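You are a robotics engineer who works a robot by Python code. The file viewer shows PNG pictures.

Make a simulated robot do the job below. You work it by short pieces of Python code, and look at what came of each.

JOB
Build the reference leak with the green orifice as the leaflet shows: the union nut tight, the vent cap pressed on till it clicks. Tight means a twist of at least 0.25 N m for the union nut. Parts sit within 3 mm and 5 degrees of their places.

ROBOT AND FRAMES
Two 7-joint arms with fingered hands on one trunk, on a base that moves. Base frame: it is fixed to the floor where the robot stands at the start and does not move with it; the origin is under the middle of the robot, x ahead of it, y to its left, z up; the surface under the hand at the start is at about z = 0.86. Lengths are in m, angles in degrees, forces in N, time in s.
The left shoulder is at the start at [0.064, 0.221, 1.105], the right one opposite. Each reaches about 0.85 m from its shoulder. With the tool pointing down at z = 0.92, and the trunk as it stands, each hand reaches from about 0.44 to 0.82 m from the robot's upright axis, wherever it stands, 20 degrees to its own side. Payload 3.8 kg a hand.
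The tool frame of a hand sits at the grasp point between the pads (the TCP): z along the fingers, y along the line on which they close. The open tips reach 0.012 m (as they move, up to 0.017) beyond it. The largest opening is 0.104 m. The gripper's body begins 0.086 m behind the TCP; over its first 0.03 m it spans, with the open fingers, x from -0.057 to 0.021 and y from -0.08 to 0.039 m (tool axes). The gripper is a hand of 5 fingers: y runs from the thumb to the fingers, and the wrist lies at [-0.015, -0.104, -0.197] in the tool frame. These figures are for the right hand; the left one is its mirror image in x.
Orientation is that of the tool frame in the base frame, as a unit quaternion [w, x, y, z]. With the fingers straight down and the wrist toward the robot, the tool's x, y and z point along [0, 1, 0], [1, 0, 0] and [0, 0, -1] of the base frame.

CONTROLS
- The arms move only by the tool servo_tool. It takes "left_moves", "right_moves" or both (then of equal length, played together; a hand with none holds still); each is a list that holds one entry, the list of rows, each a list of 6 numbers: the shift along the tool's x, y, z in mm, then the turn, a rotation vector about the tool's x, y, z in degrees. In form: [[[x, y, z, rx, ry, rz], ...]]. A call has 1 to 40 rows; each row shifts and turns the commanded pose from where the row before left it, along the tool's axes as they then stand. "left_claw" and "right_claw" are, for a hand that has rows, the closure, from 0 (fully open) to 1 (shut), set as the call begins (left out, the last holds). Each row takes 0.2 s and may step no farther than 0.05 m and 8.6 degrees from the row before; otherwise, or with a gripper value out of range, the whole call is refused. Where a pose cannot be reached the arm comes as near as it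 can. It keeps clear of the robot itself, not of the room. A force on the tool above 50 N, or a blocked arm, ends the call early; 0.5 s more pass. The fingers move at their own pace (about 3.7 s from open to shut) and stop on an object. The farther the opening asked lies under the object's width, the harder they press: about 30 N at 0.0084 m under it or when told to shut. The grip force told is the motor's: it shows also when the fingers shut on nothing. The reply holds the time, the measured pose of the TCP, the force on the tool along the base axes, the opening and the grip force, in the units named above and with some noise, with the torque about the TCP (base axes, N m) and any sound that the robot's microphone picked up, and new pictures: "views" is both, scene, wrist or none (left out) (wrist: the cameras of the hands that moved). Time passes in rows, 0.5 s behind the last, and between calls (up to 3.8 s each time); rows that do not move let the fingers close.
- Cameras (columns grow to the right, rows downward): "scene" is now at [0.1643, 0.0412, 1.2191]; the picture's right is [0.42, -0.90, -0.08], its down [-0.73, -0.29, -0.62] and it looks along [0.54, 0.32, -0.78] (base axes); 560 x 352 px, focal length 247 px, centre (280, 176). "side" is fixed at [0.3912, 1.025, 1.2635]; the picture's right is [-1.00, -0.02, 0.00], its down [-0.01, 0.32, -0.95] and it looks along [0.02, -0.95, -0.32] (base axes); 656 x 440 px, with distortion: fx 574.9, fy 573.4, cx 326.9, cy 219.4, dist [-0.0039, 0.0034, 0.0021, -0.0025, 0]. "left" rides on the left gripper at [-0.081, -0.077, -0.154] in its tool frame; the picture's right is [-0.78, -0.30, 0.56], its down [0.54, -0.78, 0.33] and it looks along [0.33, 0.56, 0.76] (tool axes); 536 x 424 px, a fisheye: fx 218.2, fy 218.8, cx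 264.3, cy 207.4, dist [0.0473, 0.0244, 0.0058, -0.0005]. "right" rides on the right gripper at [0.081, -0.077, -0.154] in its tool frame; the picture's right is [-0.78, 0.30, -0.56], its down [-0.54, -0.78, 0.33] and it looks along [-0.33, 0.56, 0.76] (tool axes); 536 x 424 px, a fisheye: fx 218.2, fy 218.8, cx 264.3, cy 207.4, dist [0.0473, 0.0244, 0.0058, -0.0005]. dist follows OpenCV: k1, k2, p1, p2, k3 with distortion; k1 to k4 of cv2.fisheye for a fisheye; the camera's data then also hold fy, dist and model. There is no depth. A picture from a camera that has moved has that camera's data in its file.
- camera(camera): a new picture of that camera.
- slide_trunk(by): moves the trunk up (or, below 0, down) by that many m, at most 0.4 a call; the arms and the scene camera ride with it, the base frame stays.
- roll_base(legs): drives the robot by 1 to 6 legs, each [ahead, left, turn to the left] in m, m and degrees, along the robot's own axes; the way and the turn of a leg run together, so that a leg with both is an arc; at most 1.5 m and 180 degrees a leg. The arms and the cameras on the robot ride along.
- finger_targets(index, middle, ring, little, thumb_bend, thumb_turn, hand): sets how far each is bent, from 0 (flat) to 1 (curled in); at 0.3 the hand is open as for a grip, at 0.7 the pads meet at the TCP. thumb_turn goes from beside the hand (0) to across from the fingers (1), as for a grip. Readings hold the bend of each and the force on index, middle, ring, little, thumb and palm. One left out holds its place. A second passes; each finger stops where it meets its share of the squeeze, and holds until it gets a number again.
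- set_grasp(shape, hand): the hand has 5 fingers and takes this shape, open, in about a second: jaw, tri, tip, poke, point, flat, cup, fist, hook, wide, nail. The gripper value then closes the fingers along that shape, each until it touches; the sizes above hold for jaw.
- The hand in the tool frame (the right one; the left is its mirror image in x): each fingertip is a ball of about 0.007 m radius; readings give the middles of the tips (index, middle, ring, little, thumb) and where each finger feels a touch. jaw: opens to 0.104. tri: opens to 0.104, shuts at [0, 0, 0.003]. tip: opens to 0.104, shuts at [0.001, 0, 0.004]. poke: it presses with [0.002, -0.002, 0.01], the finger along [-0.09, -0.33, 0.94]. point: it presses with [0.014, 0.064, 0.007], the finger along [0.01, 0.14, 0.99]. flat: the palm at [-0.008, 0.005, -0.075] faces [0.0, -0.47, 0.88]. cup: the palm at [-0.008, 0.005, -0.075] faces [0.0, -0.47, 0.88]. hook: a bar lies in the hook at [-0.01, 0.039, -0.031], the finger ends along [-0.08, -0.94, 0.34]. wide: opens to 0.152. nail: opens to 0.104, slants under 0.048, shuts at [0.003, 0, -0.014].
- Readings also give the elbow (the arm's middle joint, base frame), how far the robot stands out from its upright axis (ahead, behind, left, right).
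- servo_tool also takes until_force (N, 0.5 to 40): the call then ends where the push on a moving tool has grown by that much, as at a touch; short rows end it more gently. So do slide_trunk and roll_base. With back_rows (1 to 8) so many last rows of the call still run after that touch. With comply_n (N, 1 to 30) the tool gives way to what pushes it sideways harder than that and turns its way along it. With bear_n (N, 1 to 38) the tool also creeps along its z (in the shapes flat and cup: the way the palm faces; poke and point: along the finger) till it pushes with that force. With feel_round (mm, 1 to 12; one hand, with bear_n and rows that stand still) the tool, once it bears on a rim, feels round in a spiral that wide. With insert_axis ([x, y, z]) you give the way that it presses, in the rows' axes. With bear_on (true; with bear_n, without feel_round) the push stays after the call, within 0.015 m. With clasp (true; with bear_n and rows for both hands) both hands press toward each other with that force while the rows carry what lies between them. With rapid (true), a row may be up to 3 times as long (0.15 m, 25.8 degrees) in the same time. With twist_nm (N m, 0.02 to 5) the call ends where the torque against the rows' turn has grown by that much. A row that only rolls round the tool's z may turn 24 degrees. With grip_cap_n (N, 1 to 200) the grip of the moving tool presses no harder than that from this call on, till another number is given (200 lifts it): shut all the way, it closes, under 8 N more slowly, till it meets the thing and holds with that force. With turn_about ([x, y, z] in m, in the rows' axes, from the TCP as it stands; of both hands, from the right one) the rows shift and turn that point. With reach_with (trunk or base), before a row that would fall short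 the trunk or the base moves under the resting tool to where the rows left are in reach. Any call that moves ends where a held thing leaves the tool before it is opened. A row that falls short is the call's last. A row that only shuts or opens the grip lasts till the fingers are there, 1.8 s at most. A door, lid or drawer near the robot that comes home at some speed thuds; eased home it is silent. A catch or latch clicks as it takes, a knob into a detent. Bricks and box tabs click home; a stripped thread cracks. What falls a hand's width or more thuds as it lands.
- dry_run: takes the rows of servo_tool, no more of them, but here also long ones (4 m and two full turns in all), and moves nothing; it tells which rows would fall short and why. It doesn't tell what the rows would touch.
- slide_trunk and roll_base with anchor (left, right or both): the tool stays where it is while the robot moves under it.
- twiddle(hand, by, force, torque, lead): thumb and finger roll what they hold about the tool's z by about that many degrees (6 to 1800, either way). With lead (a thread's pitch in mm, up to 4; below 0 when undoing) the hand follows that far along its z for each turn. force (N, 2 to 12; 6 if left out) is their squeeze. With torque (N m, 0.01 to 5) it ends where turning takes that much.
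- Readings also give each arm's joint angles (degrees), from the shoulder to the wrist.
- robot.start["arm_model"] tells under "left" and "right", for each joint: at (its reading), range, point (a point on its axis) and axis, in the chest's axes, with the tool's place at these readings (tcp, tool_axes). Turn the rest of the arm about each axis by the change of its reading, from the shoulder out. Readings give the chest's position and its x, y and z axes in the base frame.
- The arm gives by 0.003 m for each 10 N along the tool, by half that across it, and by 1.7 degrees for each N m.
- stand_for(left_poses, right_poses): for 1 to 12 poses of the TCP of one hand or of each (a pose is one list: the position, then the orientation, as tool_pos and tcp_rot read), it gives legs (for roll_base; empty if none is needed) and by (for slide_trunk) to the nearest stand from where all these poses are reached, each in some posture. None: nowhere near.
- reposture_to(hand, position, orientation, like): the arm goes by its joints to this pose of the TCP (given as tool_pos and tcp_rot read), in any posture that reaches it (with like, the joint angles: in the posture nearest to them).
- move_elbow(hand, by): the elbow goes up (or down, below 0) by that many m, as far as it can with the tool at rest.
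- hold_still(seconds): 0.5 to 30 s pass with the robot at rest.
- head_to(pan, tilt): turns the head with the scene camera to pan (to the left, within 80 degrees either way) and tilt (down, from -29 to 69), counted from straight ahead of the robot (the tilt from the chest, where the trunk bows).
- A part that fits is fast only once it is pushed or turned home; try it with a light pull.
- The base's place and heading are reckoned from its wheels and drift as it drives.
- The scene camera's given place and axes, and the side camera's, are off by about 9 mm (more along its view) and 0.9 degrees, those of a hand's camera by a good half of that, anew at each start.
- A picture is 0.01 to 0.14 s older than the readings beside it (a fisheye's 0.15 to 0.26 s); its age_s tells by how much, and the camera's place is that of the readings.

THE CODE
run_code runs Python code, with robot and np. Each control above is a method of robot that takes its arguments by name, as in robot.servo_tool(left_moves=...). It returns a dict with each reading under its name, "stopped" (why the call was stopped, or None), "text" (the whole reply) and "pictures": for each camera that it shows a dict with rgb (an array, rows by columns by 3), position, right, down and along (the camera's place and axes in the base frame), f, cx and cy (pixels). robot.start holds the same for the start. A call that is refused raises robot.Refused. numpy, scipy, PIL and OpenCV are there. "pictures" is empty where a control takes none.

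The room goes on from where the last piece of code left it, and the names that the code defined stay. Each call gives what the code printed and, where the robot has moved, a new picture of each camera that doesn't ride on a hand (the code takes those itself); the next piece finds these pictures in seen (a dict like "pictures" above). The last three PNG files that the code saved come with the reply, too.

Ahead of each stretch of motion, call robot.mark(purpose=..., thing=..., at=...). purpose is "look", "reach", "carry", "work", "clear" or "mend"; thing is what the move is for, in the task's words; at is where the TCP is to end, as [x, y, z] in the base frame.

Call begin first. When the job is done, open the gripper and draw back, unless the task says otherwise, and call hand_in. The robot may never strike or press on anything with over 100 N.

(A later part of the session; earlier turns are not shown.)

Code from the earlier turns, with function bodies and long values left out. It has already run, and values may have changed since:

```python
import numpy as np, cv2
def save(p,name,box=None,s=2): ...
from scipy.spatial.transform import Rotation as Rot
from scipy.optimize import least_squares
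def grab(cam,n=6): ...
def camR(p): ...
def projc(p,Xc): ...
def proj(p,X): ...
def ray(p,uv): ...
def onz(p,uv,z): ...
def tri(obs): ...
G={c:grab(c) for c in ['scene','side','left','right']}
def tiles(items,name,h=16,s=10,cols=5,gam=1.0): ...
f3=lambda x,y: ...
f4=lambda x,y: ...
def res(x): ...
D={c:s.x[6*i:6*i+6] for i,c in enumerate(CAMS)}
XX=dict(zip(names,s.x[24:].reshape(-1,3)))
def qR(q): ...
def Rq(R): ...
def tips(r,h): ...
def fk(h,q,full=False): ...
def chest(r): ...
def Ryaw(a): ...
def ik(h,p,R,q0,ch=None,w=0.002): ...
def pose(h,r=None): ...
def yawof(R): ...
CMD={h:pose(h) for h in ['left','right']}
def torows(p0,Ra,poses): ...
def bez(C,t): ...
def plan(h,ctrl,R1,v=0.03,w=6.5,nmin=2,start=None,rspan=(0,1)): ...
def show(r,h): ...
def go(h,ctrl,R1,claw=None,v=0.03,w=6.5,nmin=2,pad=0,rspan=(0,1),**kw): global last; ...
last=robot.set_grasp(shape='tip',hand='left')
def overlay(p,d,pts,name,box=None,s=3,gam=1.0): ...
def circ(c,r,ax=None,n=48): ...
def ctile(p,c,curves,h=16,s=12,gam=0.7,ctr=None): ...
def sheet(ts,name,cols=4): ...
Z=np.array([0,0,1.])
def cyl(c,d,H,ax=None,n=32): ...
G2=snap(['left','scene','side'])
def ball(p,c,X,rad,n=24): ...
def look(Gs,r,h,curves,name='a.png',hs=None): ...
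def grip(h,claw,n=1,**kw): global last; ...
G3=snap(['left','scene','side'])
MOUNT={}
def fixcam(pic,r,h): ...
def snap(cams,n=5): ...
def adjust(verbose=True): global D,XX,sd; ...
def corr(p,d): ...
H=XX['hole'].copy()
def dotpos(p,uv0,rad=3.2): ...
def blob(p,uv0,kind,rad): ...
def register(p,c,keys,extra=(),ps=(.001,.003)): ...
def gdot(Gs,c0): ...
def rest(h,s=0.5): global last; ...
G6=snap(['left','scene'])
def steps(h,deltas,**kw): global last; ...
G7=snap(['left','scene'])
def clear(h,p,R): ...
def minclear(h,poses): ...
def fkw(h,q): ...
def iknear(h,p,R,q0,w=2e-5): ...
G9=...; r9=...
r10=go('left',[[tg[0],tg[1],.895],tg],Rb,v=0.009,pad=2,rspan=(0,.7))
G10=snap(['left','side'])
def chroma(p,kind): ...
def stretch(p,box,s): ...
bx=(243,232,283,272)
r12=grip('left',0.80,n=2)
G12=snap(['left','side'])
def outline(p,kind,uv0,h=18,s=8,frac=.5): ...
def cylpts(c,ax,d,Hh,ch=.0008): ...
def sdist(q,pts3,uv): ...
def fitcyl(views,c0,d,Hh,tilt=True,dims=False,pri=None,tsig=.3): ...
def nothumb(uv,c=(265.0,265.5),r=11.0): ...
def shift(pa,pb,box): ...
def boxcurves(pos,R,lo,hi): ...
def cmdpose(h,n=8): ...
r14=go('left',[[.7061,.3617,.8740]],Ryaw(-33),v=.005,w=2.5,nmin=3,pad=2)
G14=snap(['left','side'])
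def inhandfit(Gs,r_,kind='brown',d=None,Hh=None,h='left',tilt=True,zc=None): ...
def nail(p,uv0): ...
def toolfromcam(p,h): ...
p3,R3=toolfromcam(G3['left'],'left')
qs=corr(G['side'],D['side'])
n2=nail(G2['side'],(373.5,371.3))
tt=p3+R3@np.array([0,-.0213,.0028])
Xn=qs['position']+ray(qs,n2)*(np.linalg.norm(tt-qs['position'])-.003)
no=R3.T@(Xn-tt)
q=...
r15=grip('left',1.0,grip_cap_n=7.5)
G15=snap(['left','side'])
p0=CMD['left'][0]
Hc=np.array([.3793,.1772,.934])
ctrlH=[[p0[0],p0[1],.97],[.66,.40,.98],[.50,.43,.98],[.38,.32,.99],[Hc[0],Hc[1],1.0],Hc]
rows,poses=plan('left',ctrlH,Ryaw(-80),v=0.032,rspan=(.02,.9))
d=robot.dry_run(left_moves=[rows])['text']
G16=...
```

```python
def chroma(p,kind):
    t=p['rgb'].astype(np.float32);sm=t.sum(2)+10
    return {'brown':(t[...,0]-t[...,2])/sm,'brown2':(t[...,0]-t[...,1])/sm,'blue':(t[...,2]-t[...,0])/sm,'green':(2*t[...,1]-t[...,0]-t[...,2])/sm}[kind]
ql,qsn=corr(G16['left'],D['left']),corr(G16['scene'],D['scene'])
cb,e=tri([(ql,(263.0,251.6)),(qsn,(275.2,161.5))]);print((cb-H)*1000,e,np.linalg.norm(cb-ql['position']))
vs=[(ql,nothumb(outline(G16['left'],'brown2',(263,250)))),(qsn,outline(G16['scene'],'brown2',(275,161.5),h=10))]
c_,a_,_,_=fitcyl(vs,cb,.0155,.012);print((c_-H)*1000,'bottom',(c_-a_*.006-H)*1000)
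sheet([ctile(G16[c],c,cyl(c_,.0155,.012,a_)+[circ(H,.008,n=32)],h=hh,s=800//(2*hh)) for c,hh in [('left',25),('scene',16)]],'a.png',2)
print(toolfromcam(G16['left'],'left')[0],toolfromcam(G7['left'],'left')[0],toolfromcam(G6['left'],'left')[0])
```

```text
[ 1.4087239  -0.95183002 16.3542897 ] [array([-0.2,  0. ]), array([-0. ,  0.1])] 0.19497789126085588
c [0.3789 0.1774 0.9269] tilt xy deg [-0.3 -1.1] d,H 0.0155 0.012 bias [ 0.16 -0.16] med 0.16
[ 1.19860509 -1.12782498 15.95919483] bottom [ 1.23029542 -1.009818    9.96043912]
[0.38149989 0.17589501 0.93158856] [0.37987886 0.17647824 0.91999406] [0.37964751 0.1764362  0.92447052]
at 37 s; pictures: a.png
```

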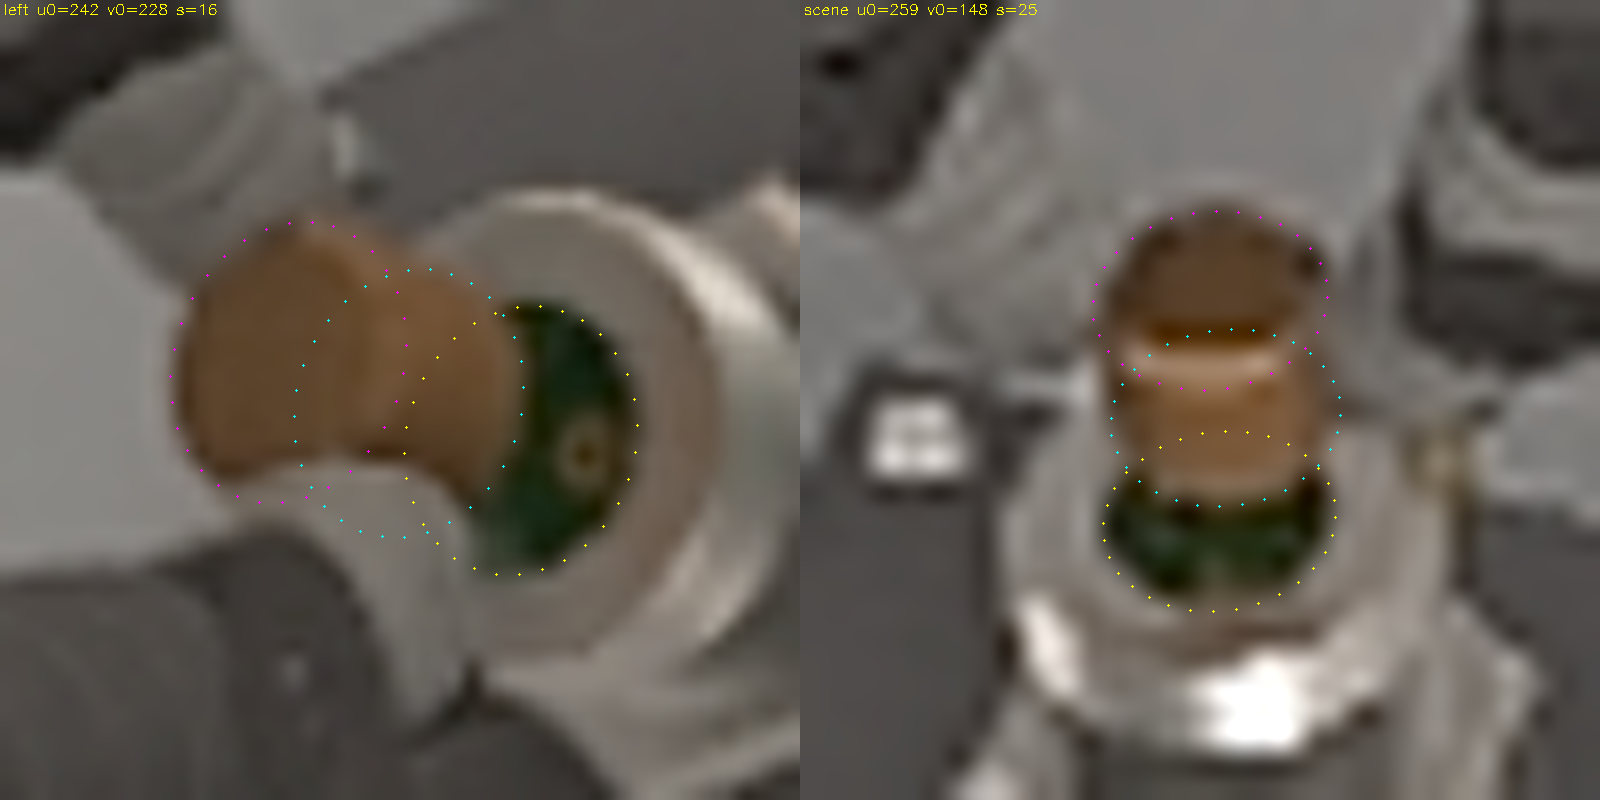

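```python
r17=steps('left',[[-.6,.45,-2.5],[-.6,.4,-3.7],[0,0,-2.4],[0,0,0],[0,0,0]])
def brownpose(Gs,c0):
    register(Gs['left'],'left',['s_fl','s_nl','s_nr','blue','yellow'],ps=(.0015,.004))
    register(Gs['scene'],'scene',['s_fr','s_nl','s_nr','blue','yellow','red'],ps=(.0004,.001))
    ql,qsn=corr(Gs['left'],D['left']),corr(Gs['scene'],D['scene'])
    vs=[(ql,nothumb(outline(Gs['left'],'brown2',(263,250)))),(qsn,outline(Gs['scene'],'brown2',proj(qsn,c0)[0],h=10))]
    c_,a_,_,_=fitcyl(vs,c0,.0155,.012);print((c_-H)*1000,'bottom',(c_-a_*.006-H)*1000)
    cr=ql['position']+camR(ql)@cin;print('carried',(cr-H)*1000,'tool',toolfromcam(Gs['left'],'left')[0])
    sheet([ctile(Gs[c],c,cyl(cr,.0155,.012)+[circ(H,.008,n=32)],h=hh,s=800//(2*hh)) for c,hh in [('left',25),('scene',16)]],'a.png',2);return cr
cin=camR(ql).T@(c_-ql['position'])
G17=snap(['left','scene']);cb=brownpose(G17,H+Z*.0073)
```

```text
t 38.2 stopped None | pos [0.3799 0.1769 0.9237] yaw -80.0 z-axis [ 0.002  0.004 -1.   ] 
 F [-0.4, 0.4, -1.1] T [0.02, -0.01, 0.01] w 0.0134 gf 8.0 ff [6.4, 0.1, 0.0, 0.1, 6.5, 0.1] 
 tips [[-0.0014, 0.0112, 0.0043], [0.0077, -0.002, -0.0589], [0.0252, -0.0051, -0.0652], [0.0366, -0.0058, -0.0705], [0.0001, -0.0149, 0.0018]] bend [0.66, 1.0, 1.0, 1.0, 0.64, 1.0] 
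 q [-27.9, 102.8, 39.2, 129.9, 120.9, -53.6, -41.6] chest [0.0247, 0.0001, 1.1124] base [0.0017, 0.0, -0.1]
 extra {'left_mean force': [-0.37, 0.12, -0.04], 'left_touch': [[-0.0019, 0.0068, 0.0051], None, None, None, [-0.0008, -0.0095, 0.0018]], 'right_mean force': [0.06, 0.75, -0.06], "left joints allow a turn about the tool's z of": [160.0, -30.0]}
reg left [-0.2  0.5  1.2] [-0.02  0.06  0.1 ] {'s_fl': [0.0, 0.2], 's_nl': [-0.1, -0.3], 's_nr': [-0.0, 0.2], 'blue': [-0.0, -0.0], 'yellow': [0.1, -0.1]}
reg scene [ 0. -0. -0.] [0.02 0.01 0.01] {'s_fr': [0.0, -0.1], 's_nl': [0.1, 0.0], 's_nr': [-0.2, -0.0], 'blue': [0.0, 0.1], 'red': [0.1, -0.1]}
c [0.379  0.1785 0.9154] tilt xy deg [-0.4 -2.5] d,H 0.0155 0.012 bias [1.12 0.51] med 0.26
[ 1.29685774 -0.03216106  4.42674163] bottom [ 1.34375199  0.22498127 -1.56756223]
carried [ 0.34524456 -0.21205555  7.02330376] tool [0.38064571 0.17681039 0.92265299]
at 38 s; pictures: scene, side, a.png
```

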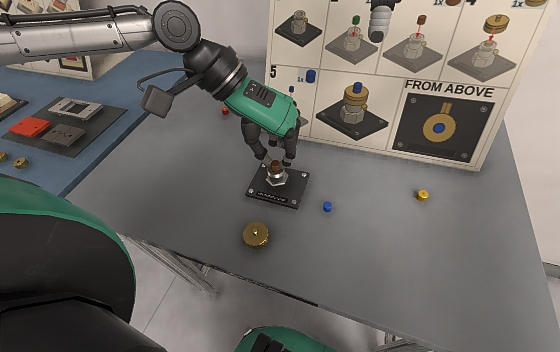

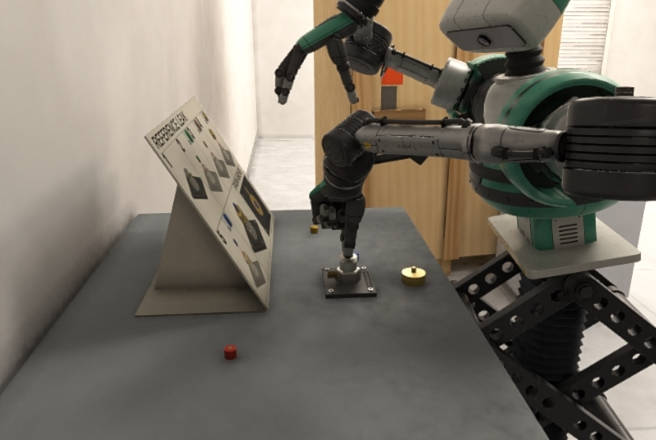

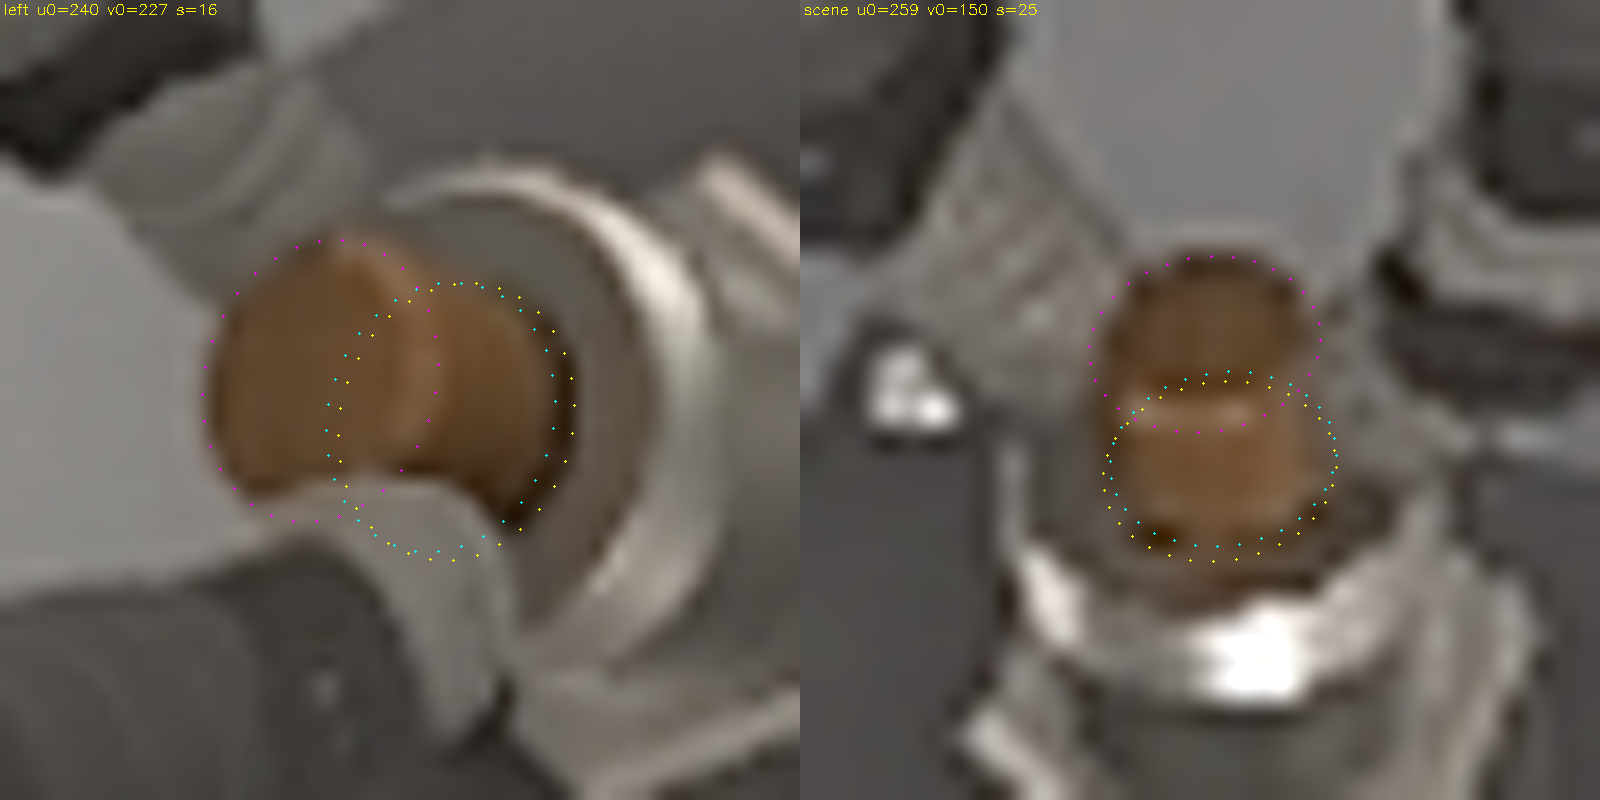

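```python
r18=steps('left',[[-.4,.1,-.6]]+[[0,0,-.7]]*7+[[0,0,0]]*2,until_force=2.5)
G18=snap(['left','scene']);cb=brownpose(G18,H+Z*.0045)
print(shift(G17['left'],G18['left'],(248,240,264,258)))
```

```text
t 40.1 stopped stopped in row 7 (left hand): the force on the tool changed by as much as was asked; the commanded pose now lies on the row's line, as far along as the tool got | pos [0.3794 0.1776 0.9221] yaw -80.0 z-axis [ 0.002  0.004 -1.   ] 
 F [0.3, -0.5, 0.9] T [0.01, 0.01, 0.0] w 0.0134 gf 7.3 ff [8.0, 0.0, 0.0, 0.1, 6.7, 0.1] 
 tips [[-0.0014, 0.0112, 0.0043], [0.0077, -0.002, -0.0589], [0.0252, -0.0051, -0.0652], [0.0366, -0.0058, -0.0705], [0.0001, -0.0149, 0.0018]] bend [0.66, 1.0, 1.0, 1.0, 0.64, 1.0] 
 q [-27.9, 102.6, 39.0, 130.0, 120.7, -53.5, -41.6] chest [0.0245, -0.0, 1.1124] base [0.0017, 0.0, -0.1]
 extra {'left_touch': [[-0.002, 0.0073, 0.005], None, None, None, [-0.001, -0.0086, 0.0016]], "left joints allow a turn about the tool's z of": [160.0, -30.0], 'stopped in row 7 (left hand)': "the force on the tool changed by as much as was asked; the commanded pose now lies on the row's line, as far along as the tool got"}
reg left [-0.1  0.5  1.4] [0.14 0.07 0.05] {'s_fl': [0.3, -0.0], 's_nl': [-0.1, -0.0], 's_nr': [-0.1, 0.2], 'blue': [-0.1, -0.1], 'yellow': [0.1, -0.1]}
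reg scene [ 0.  -0.1 -0. ] [0.02 0.01 0.01] {'s_fr': [-0.0, -0.1], 's_nl': [0.1, 0.1], 's_nr': [-0.1, -0.0], 'blue': [0.0, 0.1], 'red': [0.1, -0.2]}
c [0.3774 0.1787 0.9156] tilt xy deg [-1.8 -3.3] d,H 0.0155 0.012 bias [0.57 0.2 ] med 0.15
[-0.29655173  0.16484959  4.67453983] bottom [-0.11260611  0.51096788 -1.31264366]
carried [-0.35196601 -0.14342283  5.24888476] tool [0.37995231 0.17688864 0.92087958]
(array([-0.04,  0.06], dtype=float32), 0.995)
at 40 s; pictures: scene, side, a.png
```

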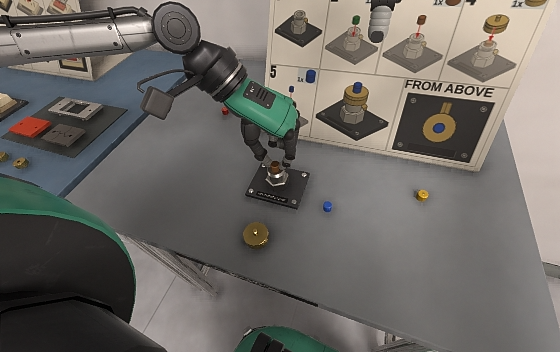

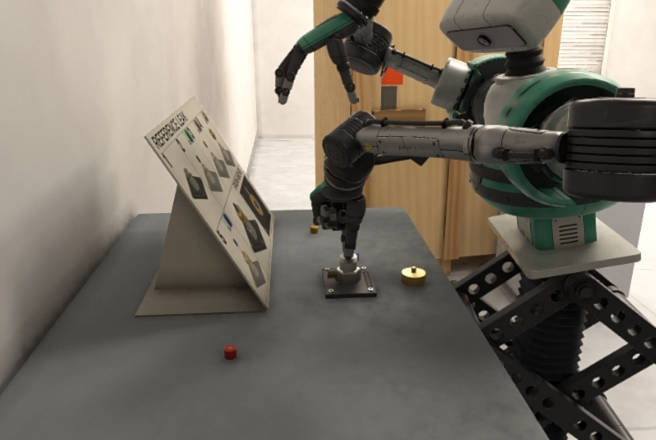

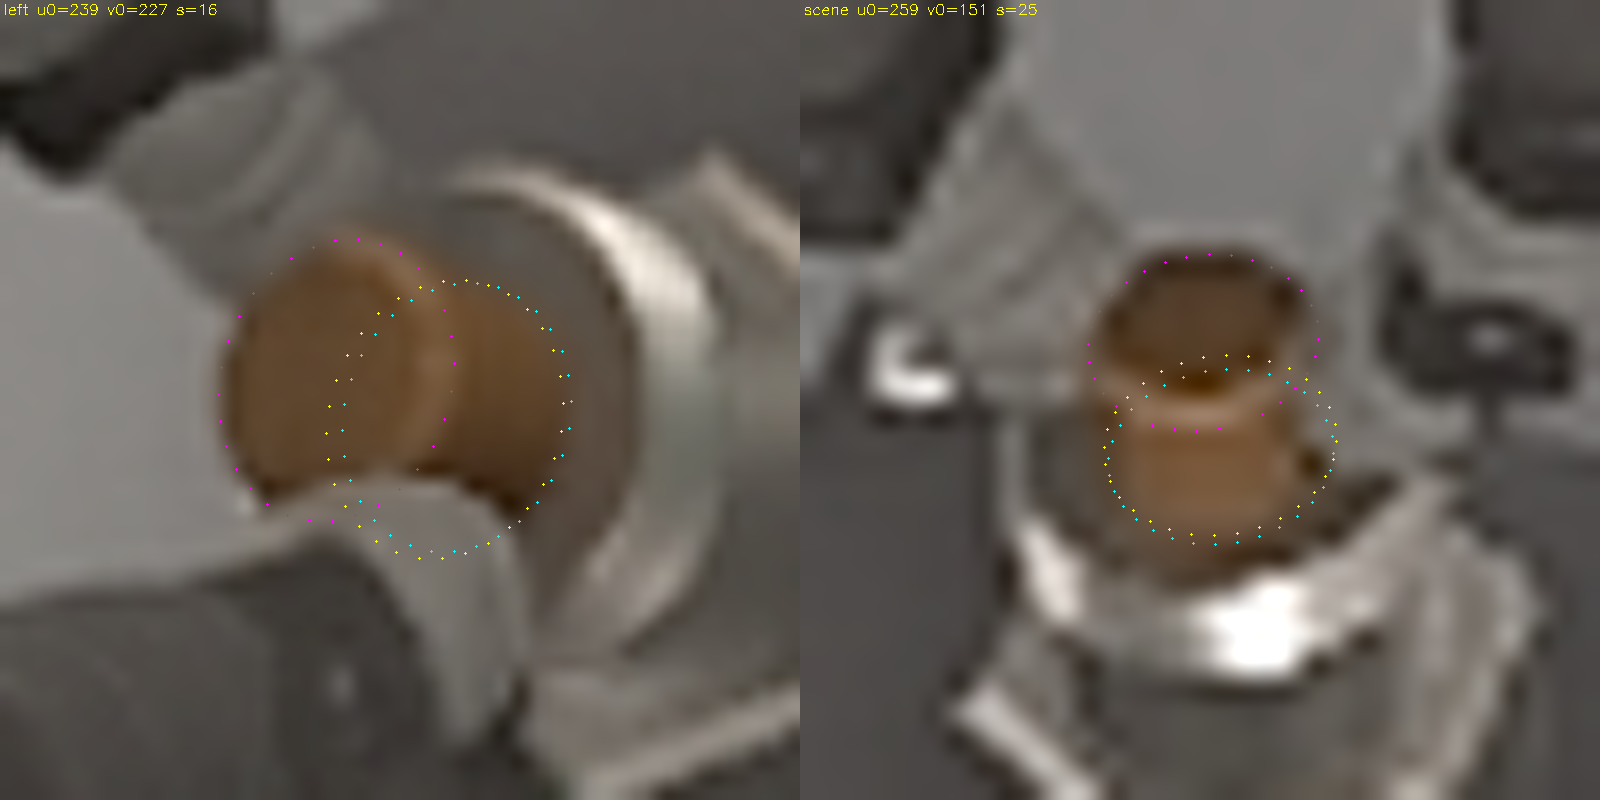

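```python
robot.mark(purpose='clear',thing='brown filter',at=[0.379,0.177,0.921])
r19=grip('left',0.74,n=2)
G19=snap(['left','scene','side'])
register(G19['left'],'left',['s_fl','s_nl','s_nr','blue','yellow'],ps=(.0015,.004))
register(G19['scene'],'scene',['s_fr','s_nl','s_nr','blue','yellow','red'],ps=(.0004,.001))
sheet([ctile(G19[c],c,[circ(H+Z*.004,.007,n=32),circ(H,.008,n=32)],h=hh,s=800//(2*hh)) for c,hh in [('left',25),('scene',16)]],'a.png',2)
```

```text
t 41.8 stopped None | pos [0.3796 0.1777 0.9217] yaw -80.0 z-axis [ 0.002  0.004 -1.   ] 
 F [0.4, 0.4, -0.9] T [-0.04, 0.01, 0.02] w 0.025 gf 0.1 ff [0.1, 0.0, 0.1, 0.0, 0.1, 0.0] 
 tips [[0.0009, 0.021, 0.0042], [0.0095, -0.0054, -0.0491], [0.025, -0.0064, -0.0558], [0.0371, -0.0082, -0.0628], [0.0001, -0.021, 0.0026]] bend [0.59, 0.94, 0.95, 0.97, 0.61, 1.0] 
 q [-27.9, 102.6, 39.0, 130.0, 120.6, -53.5, -41.6] chest [0.0247, 0.0001, 1.1124] base [0.0017, 0.0, -0.1]
 extra {'left_mean force': [-0.22, 0.01, 0.24], 'right_mean force': [0.17, 0.09, 0.03], "left joints allow a turn about the tool's z of": [160.0, -30.0]}
reg left [-0.3  0.2  1.2] [0.09 0.09 0.11] {'s_fl': [0.2, 0.3], 's_nl': [-0.8, -0.2], 's_nr': [0.0, 0.1], 'blue': [-0.0, -0.1], 'yellow': [0.1, -0.1]}
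reg scene [ 0.1 -0.  -0. ] [0.02 0.02 0.02] {'s_fr': [-0.0, 0.0], 's_nl': [0.1, 0.0], 's_nr': [-0.1, -0.0], 'blue': [0.0, 0.1], 'red': [0.1, -0.2]}
at 42 s; pictures: scene, side, a.png
```

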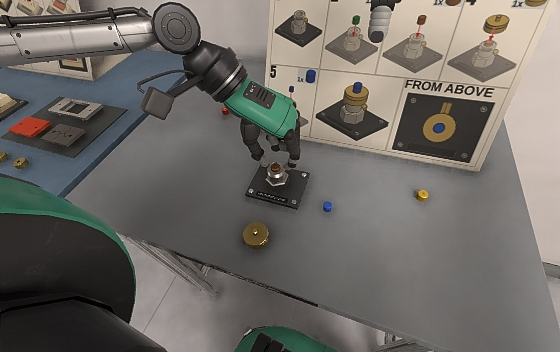

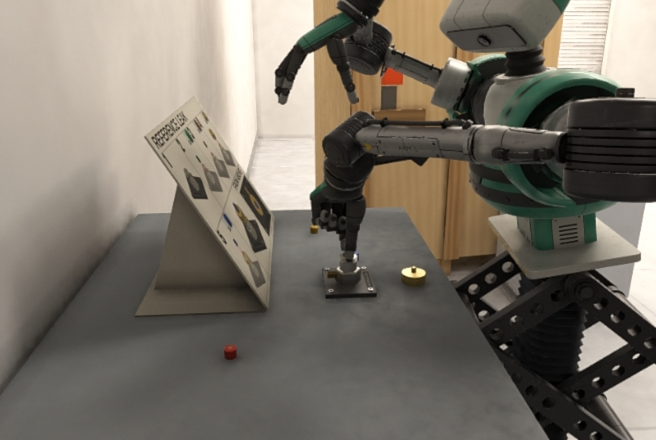

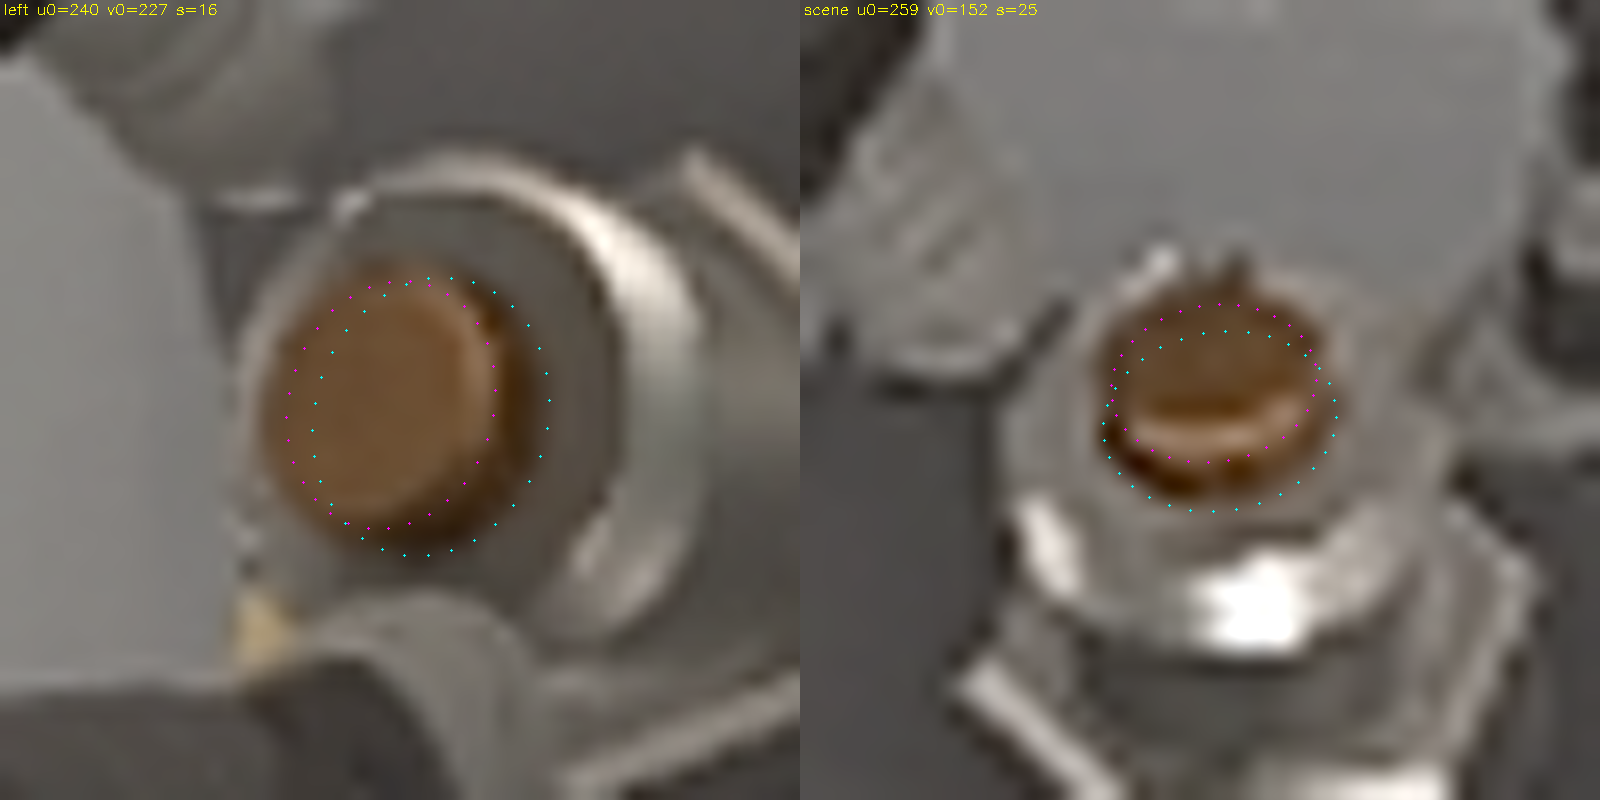

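```python
CMD['left']=(cmdpose('left'),CMD['left'][1]);print(CMD['left'][0])
N=XX['nuttop'].copy();p0=CMD['left'][0];cp,cR=chest(last)
for a in [-120,-130,-140]:
    ctrlN=[[p0[0],p0[1],.975],[N[0],N[1],.975],[N[0],N[1],.925]]
    rows,poses=plan('left',ctrlN,Ryaw(a),v=0.025,rspan=(.1,.8))
    rows2,poses2=plan('left',[[N[0],N[1],.875]],Ryaw(a),v=0.02,start=poses[-1])
    rows3,poses3=plan('left',[[N[0],N[1],.97],[H[0],H[1],.99],[H[0],H[1],.93]],Ryaw(-60),v=0.03,w=8,start=poses2[-1],rspan=(.3,1))
    print(a,robot.dry_run(left_moves=[rows+rows2+rows3+[[0,0,0,0,0,30.]]*5])['text'].split('\n')[0],len(rows),len(rows2),len(rows3))
    q=np.array(last['left_joint angles'])
    for p,R in poses+poses2: q,e=iknear('left',p,R,q)
    print(q.round(),e)
q=np.array(last['left_joint angles'])
for a in [-70,-60,-55,-50,-80,-100,-120,-140,-160,-170,-180,-190,-200]:
    q,e=iknear('left',np.array([H[0],H[1],.92]),Ryaw(a),q);print(a,q.round(),round(e,4),fkw('left',q)[2][3].round(2),min(clear('left',np.array([H[0],H[1],.92]),Ryaw(a)).values()))
```

```text
[0.37780395 0.17655677 0.92210668]
-120 every row is in reach 12 4 15
[-35. 102.  38. 139. 125. -64. -75.] 2.7346208683582894e-07
Traceback (most recent call last):
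  File "code46", line 9, in <module>
    print(a,robot.dry_run(left_moves=[rows+rows2+rows3+[[0,0,0,0,0,30.]]*5])['text'].split('\n')[0],len(rows),len(rows2),len(rows3))
            ~~~~~~~~~~~~~^^^^^^^^^^^^^^^^^^^^^^^^^^^^^^^^^^^^^^^^^^^^^^^^^^^
Refused: the rows must be a list of 1 to 40 entries
at 42 s; pictures: scene, side
```

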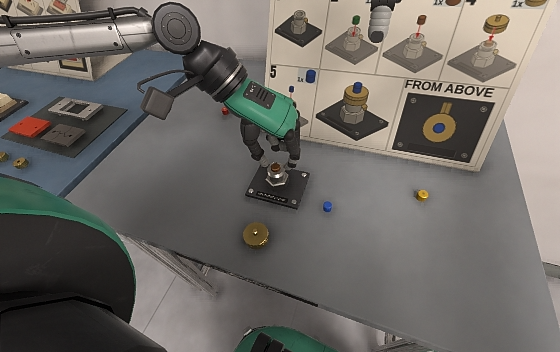

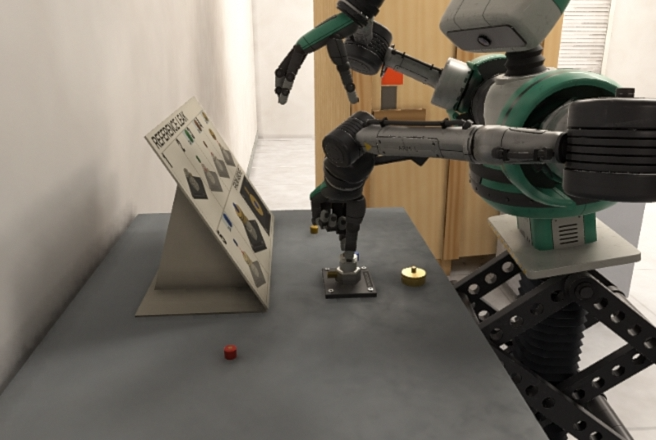

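```python
q=np.array(last['left_joint angles'])
for a in [-70,-60,-55,-50,-80,-100,-120,-140,-160,-170,-180,-190]:
    q,e=iknear('left',np.array([H[0],H[1],.92]),Ryaw(a),q);print(a,q.round(),round(e,4),fkw('left',q)[2][3].round(2),min(clear('left',np.array([H[0],H[1],.92]),Ryaw(a)).values()))
CMD['left']=(np.array([.3793,.1769,.9214]),CMD['left'][1]);p0=CMD['left'][0]
robot.mark(purpose='reach',thing='union nut',at=[float(N[0]),float(N[1]),0.875])
r20=go('left',[[p0[0],p0[1],.97],[N[0],N[1],.97],[N[0],N[1],.918]],Ryaw(-125),claw=0.15,v=0.025,rspan=(.1,.85))
last=robot.set_grasp(shape='tri',hand='left');show(last,'left');r20=last
G20=snap(['left','scene','side'])
register(G20['left'],'left',['s_fl','s_nl','s_nr','blue','yellow','red'],ps=(.0015,.004))
print(toolfromcam(G20['left'],'left')[0])
def nutc(top,ax=None):
    a=Z if ax is None else ax
    return [circ(top-a*.009,.0195,ax),circ(top-a*.024,.0198,ax),circ(top,.0033,ax,n=12)]
look(G20,r20,'left',nutc(N))
overlay(G20['left'],D['left'],list(XX.values()),'b.png',s=2);
```

```text
-70 [-26.  98.  38. 134. 111. -52. -28.] 0.0 [0.12 0.51 1.14] 0.114
-60 [-25.  95.  37. 138. 101. -52. -12.] 0.0 [0.11 0.51 1.13] 0.112
-55 [-24.  93.  37. 140.  96. -52.  -4.] 0.0 [0.1  0.51 1.12] 0.112
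-50 [-24.  93.  37. 141.  91. -53.   4.] 0.0 [0.1  0.51 1.12] 0.111
-80 [-32. 101.  43. 130. 119. -55. -41.] 0.0 [0.13 0.5  1.15] 0.118
-100 [-39. 108.  48. 122. 132. -62. -65.] 0.0 [0.16 0.49 1.16] 0.122
-120 [-44. 116.  52. 116. 139. -71. -84.] 0.0 [0.2  0.47 1.18] 0.115
-140 [ -48.  124.   55.  110.  141.  -81. -100.] 0.0 [0.23 0.45 1.18] 0.104
-160 [ -51.  130.   58.  107.  139.  -90. -114.] 0.0 [0.25 0.43 1.19] 0.095
-170 [ -51.  133.   59.  106.  138.  -94. -121.] 0.0 [0.26 0.42 1.19] 0.094
-180 [ -52.  136.   59.  106.  136.  -97. -128.] 0.0 [0.27 0.41 1.2 ] 0.096
-190 [ -52.  138.   60.  106.  133. -100. -134.] 0.0 [0.28 0.4  1.2 ] 0.088
t 44.9 stopped None | pos [0.2681 0.166  0.9178] yaw -124.8 z-axis [ 0.006 -0.002 -1.   ] 
 F [-0.2, 0.6, -0.1] T [-0.03, 0.04, 0.02] w 0.0885 gf 0.1 ff [0.0, 0.1, 0.1, 0.0, 0.0, 0.0] 
 tips [[0.0002, 0.0505, 0.0035], [0.0084, -0.0037, -0.0469], [0.025, -0.0064, -0.0558], [0.0361, -0.0086, -0.0621], [0.0002, -0.0518, 0.0026]] bend [0.35, 0.93, 0.95, 0.96, 0.37, 0.98] 
 q [-29.6, 103.9, 41.1, 138.5, 132.8, -70.0, -76.8] chest [0.0246, 0.0001, 1.1124] base [0.0017, 0.0, -0.1]
 extra {"left joints allow a turn about the tool's z of": [140.0, -20.0]}
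t 45.8 stopped None | pos [0.2683 0.166  0.9175] yaw -124.8 z-axis [ 0.006 -0.002 -1.   ] 
 F [0.2, -0.7, 0.3] T [0.0, -0.04, -0.01] w 0.1018 gf 0.1 ff [0.0, 0.0, 0.1, 0.0, 0.0, 0.0] 
 tips [[-0.0079, 0.0585, 0.0032], [0.0086, 0.0526, 0.0042], [0.025, -0.0064, -0.0558], [0.0361, -0.0086, -0.0621], [-0.0008, -0.0596, 0.002]] bend [0.3, 0.34, 0.95, 0.96, 0.3, 0.98] 
 q [-29.7, 103.9, 41.0, 138.5, 132.7, -70.0, -76.8] chest [0.0247, 0.0001, 1.1124] base [0.0017, 0.0, -0.1]
reg left [-0.4  1.  -0.1] [-0.07 -0.04 -0.08] {'s_fl': [0.1, 0.0], 's_nl': [-0.2, 0.0]}
[0.2696168  0.1661492  0.91745734]
at 46 s; pictures: scene, side, a.png, b.png
```

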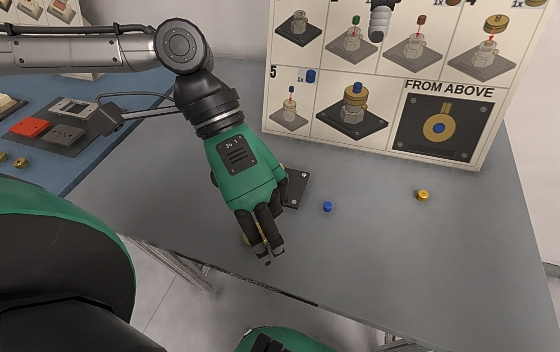

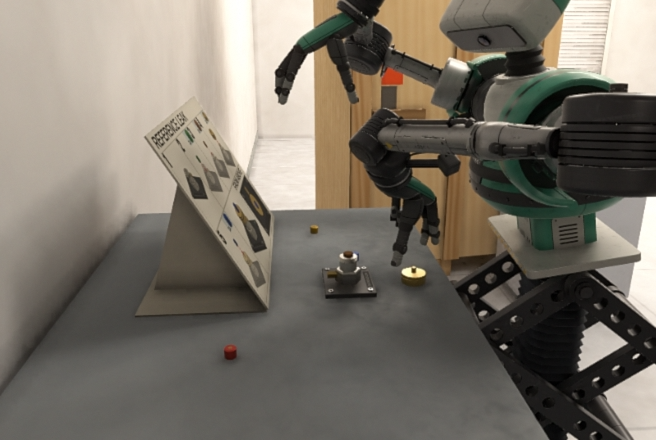

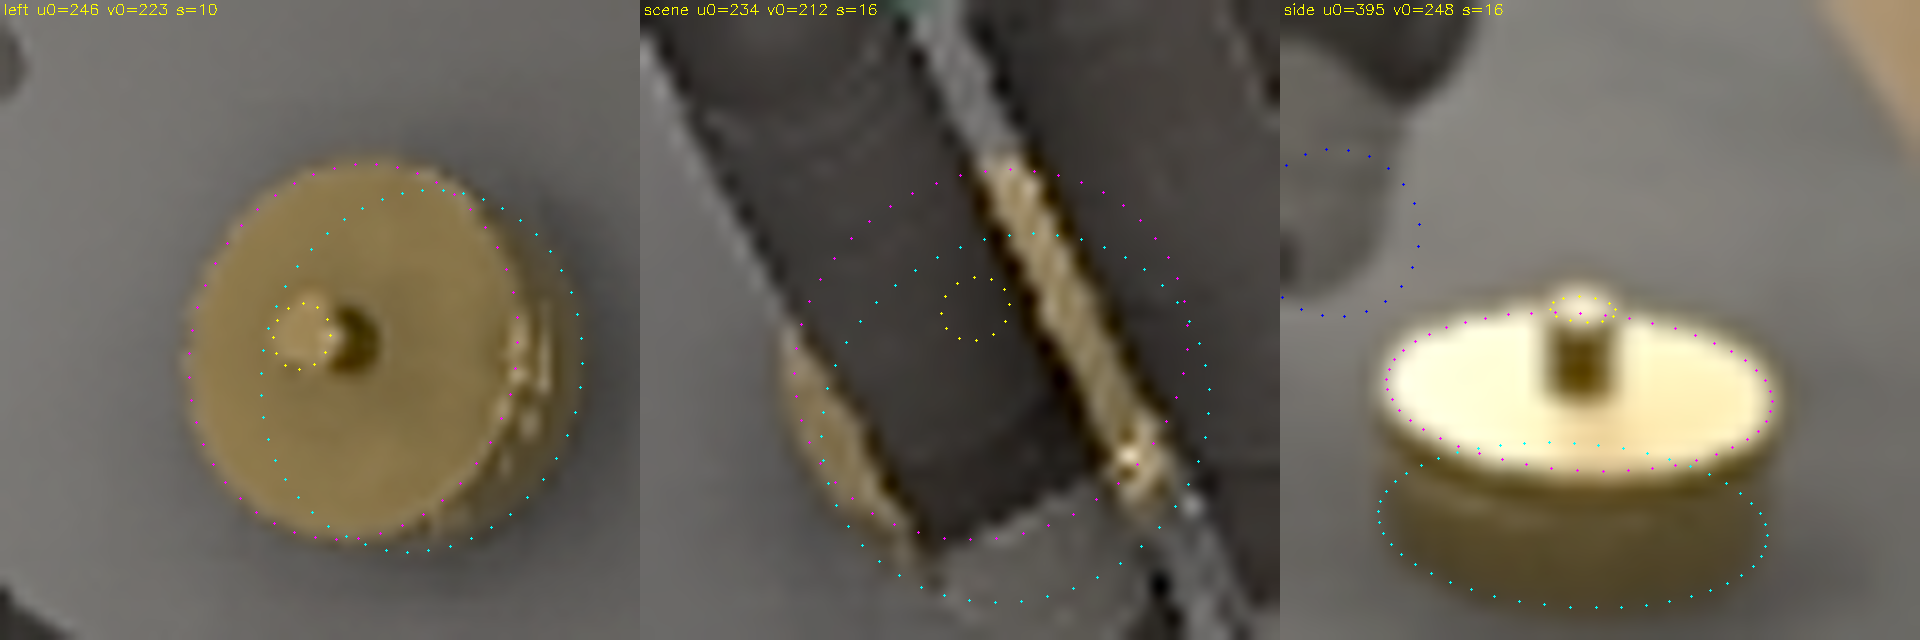

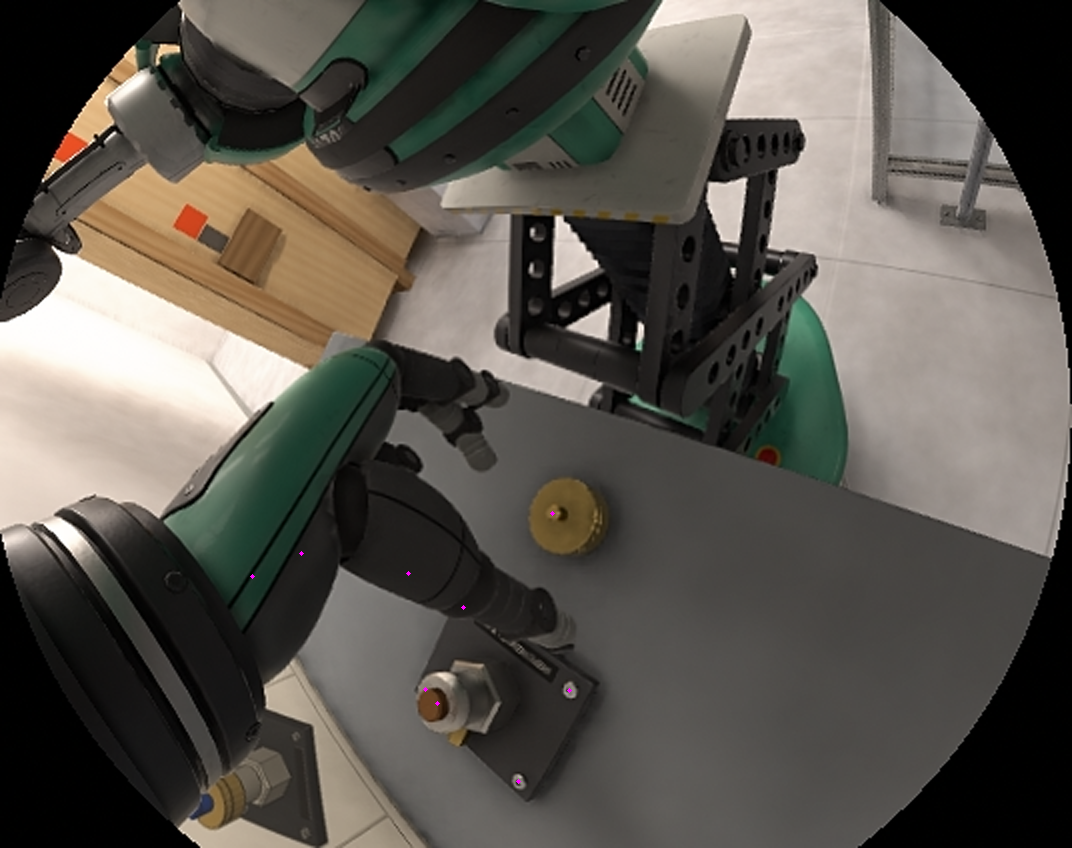

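```python
tg=np.array([N[0]+.0008,N[1]-.0001,.8750])
r21=go('left',[[tg[0],tg[1],.90],tg],Ryaw(-125),claw=0.5,v=0.009,pad=2)
G21=snap(['left','side'])
register(G21['left'],'left',['s_fl','s_nl','red'],ps=(.0015,.004))
p,R=toolfromcam(G21['left'],'left');print(p,R.T@(N-p)*1000)
look(G21,r21,'left',nutc(N))
```

```text
t 47.7 stopped None | pos [0.2702 0.1664 0.8754] yaw -124.8 z-axis [ 0.006  0.    -1.   ] 
 F [0.1, 0.3, -0.5] T [0.0, 0.02, 0.01] w 0.0513 gf 0.0 ff [0.0, 0.0, 0.0, 0.0, 0.0, 0.0] 
 tips [[-0.0095, 0.0335, 0.0038], [0.0094, 0.0334, 0.0043], [0.0247, -0.0069, -0.0545], [0.0361, -0.0086, -0.0621], [0.0006, -0.0337, 0.0033]] bend [0.5, 0.5, 0.95, 0.96, 0.5, 1.0] 
 q [-34.7, 105.6, 37.0, 137.9, 127.7, -64.3, -80.0] chest [0.0246, 0.0002, 1.1124] base [0.0017, 0.0, -0.1]
 extra {'left_mean force': [-0.08, -0.32, 0.28], 'right_mean force': [-0.25, 0.1, -0.11], "left joints allow a turn about the tool's z of": [140.0, -20.0]}
reg left [0.2 0.9 0.4] [ 0.01  0.03 -0.09] {'s_fl': [0.1, -0.0], 's_nl': [-0.1, 0.1]}
[0.27081579 0.16666624 0.87454752] [  0.13506776   0.52686468 -11.31319437]
at 48 s; pictures: scene, side, a.png
```

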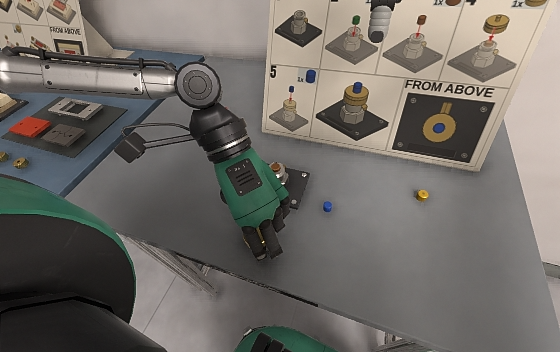

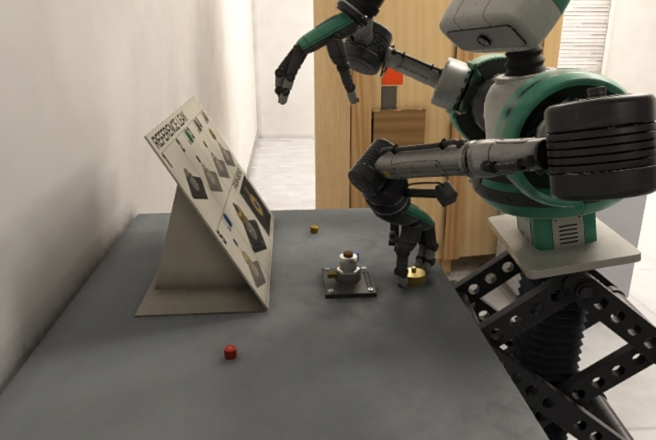

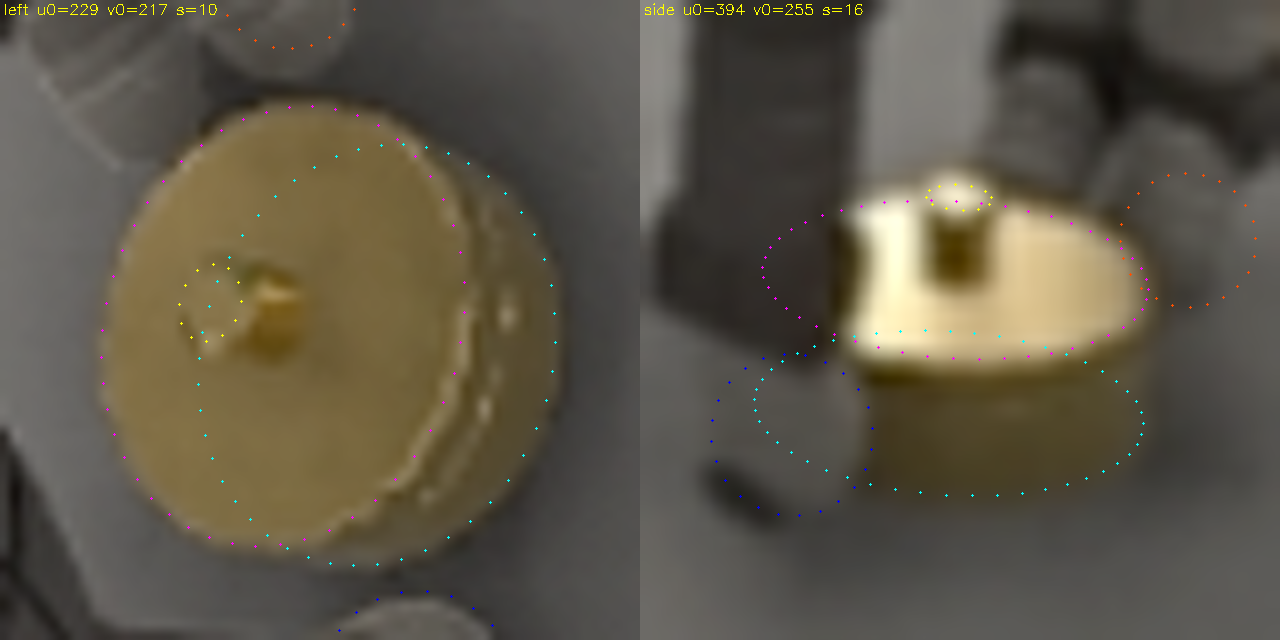

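```python
r22=grip('left',1.0,grip_cap_n=16)
G22=snap(['left','side'])
register(G22['left'],'left',['s_fl','s_nl','red'],ps=(.0015,.004))
look(G22,r22,'left',nutc(N))
print(shift(G21['left'],G22['left'],(243,237,264,257)))
```

```text
t 49.2 stopped None | pos [0.2702 0.1663 0.8754] yaw -124.8 z-axis [ 0.006  0.    -1.   ] 
 F [-0.2, -0.3, -1.1] T [-0.04, 0.02, 0.01] w 0.033 gf 10.4 ff [5.9, 4.6, 0.0, 0.0, 10.5, 0.0] 
 tips [[-0.0092, 0.023, 0.0044], [0.0092, 0.0231, 0.0032], [0.0234, -0.0073, -0.0601], [0.0364, -0.0073, -0.0657], [0.0008, -0.0236, 0.0031]] bend [0.57, 0.58, 0.98, 0.99, 0.57, 1.0] 
 q [-34.7, 105.6, 37.0, 137.9, 127.7, -64.3, -80.0] chest [0.0246, 0.0001, 1.1124] base [0.0017, 0.0, -0.1]
 extra {'left_mean force': [0.05, -0.09, 0.31], 'left_touch': [[-0.0085, 0.0192, 0.0036], [0.0076, 0.0178, 0.0031], None, None, [-0.0011, -0.0189, 0.0031]], 'right_mean force': [-0.05, 0.04, -0.12], "left joints allow a turn about the tool's z of": [140.0, -20.0]}
reg left [0.4 0.8 0.1] [-0.03  0.02 -0.12] {'s_fl': [0.1, -0.0], 's_nl': [-0.1, 0.0]}
(array([ 0.23, -1.83], dtype=float32), 0.717)
at 49 s; pictures: scene, side, a.png
```

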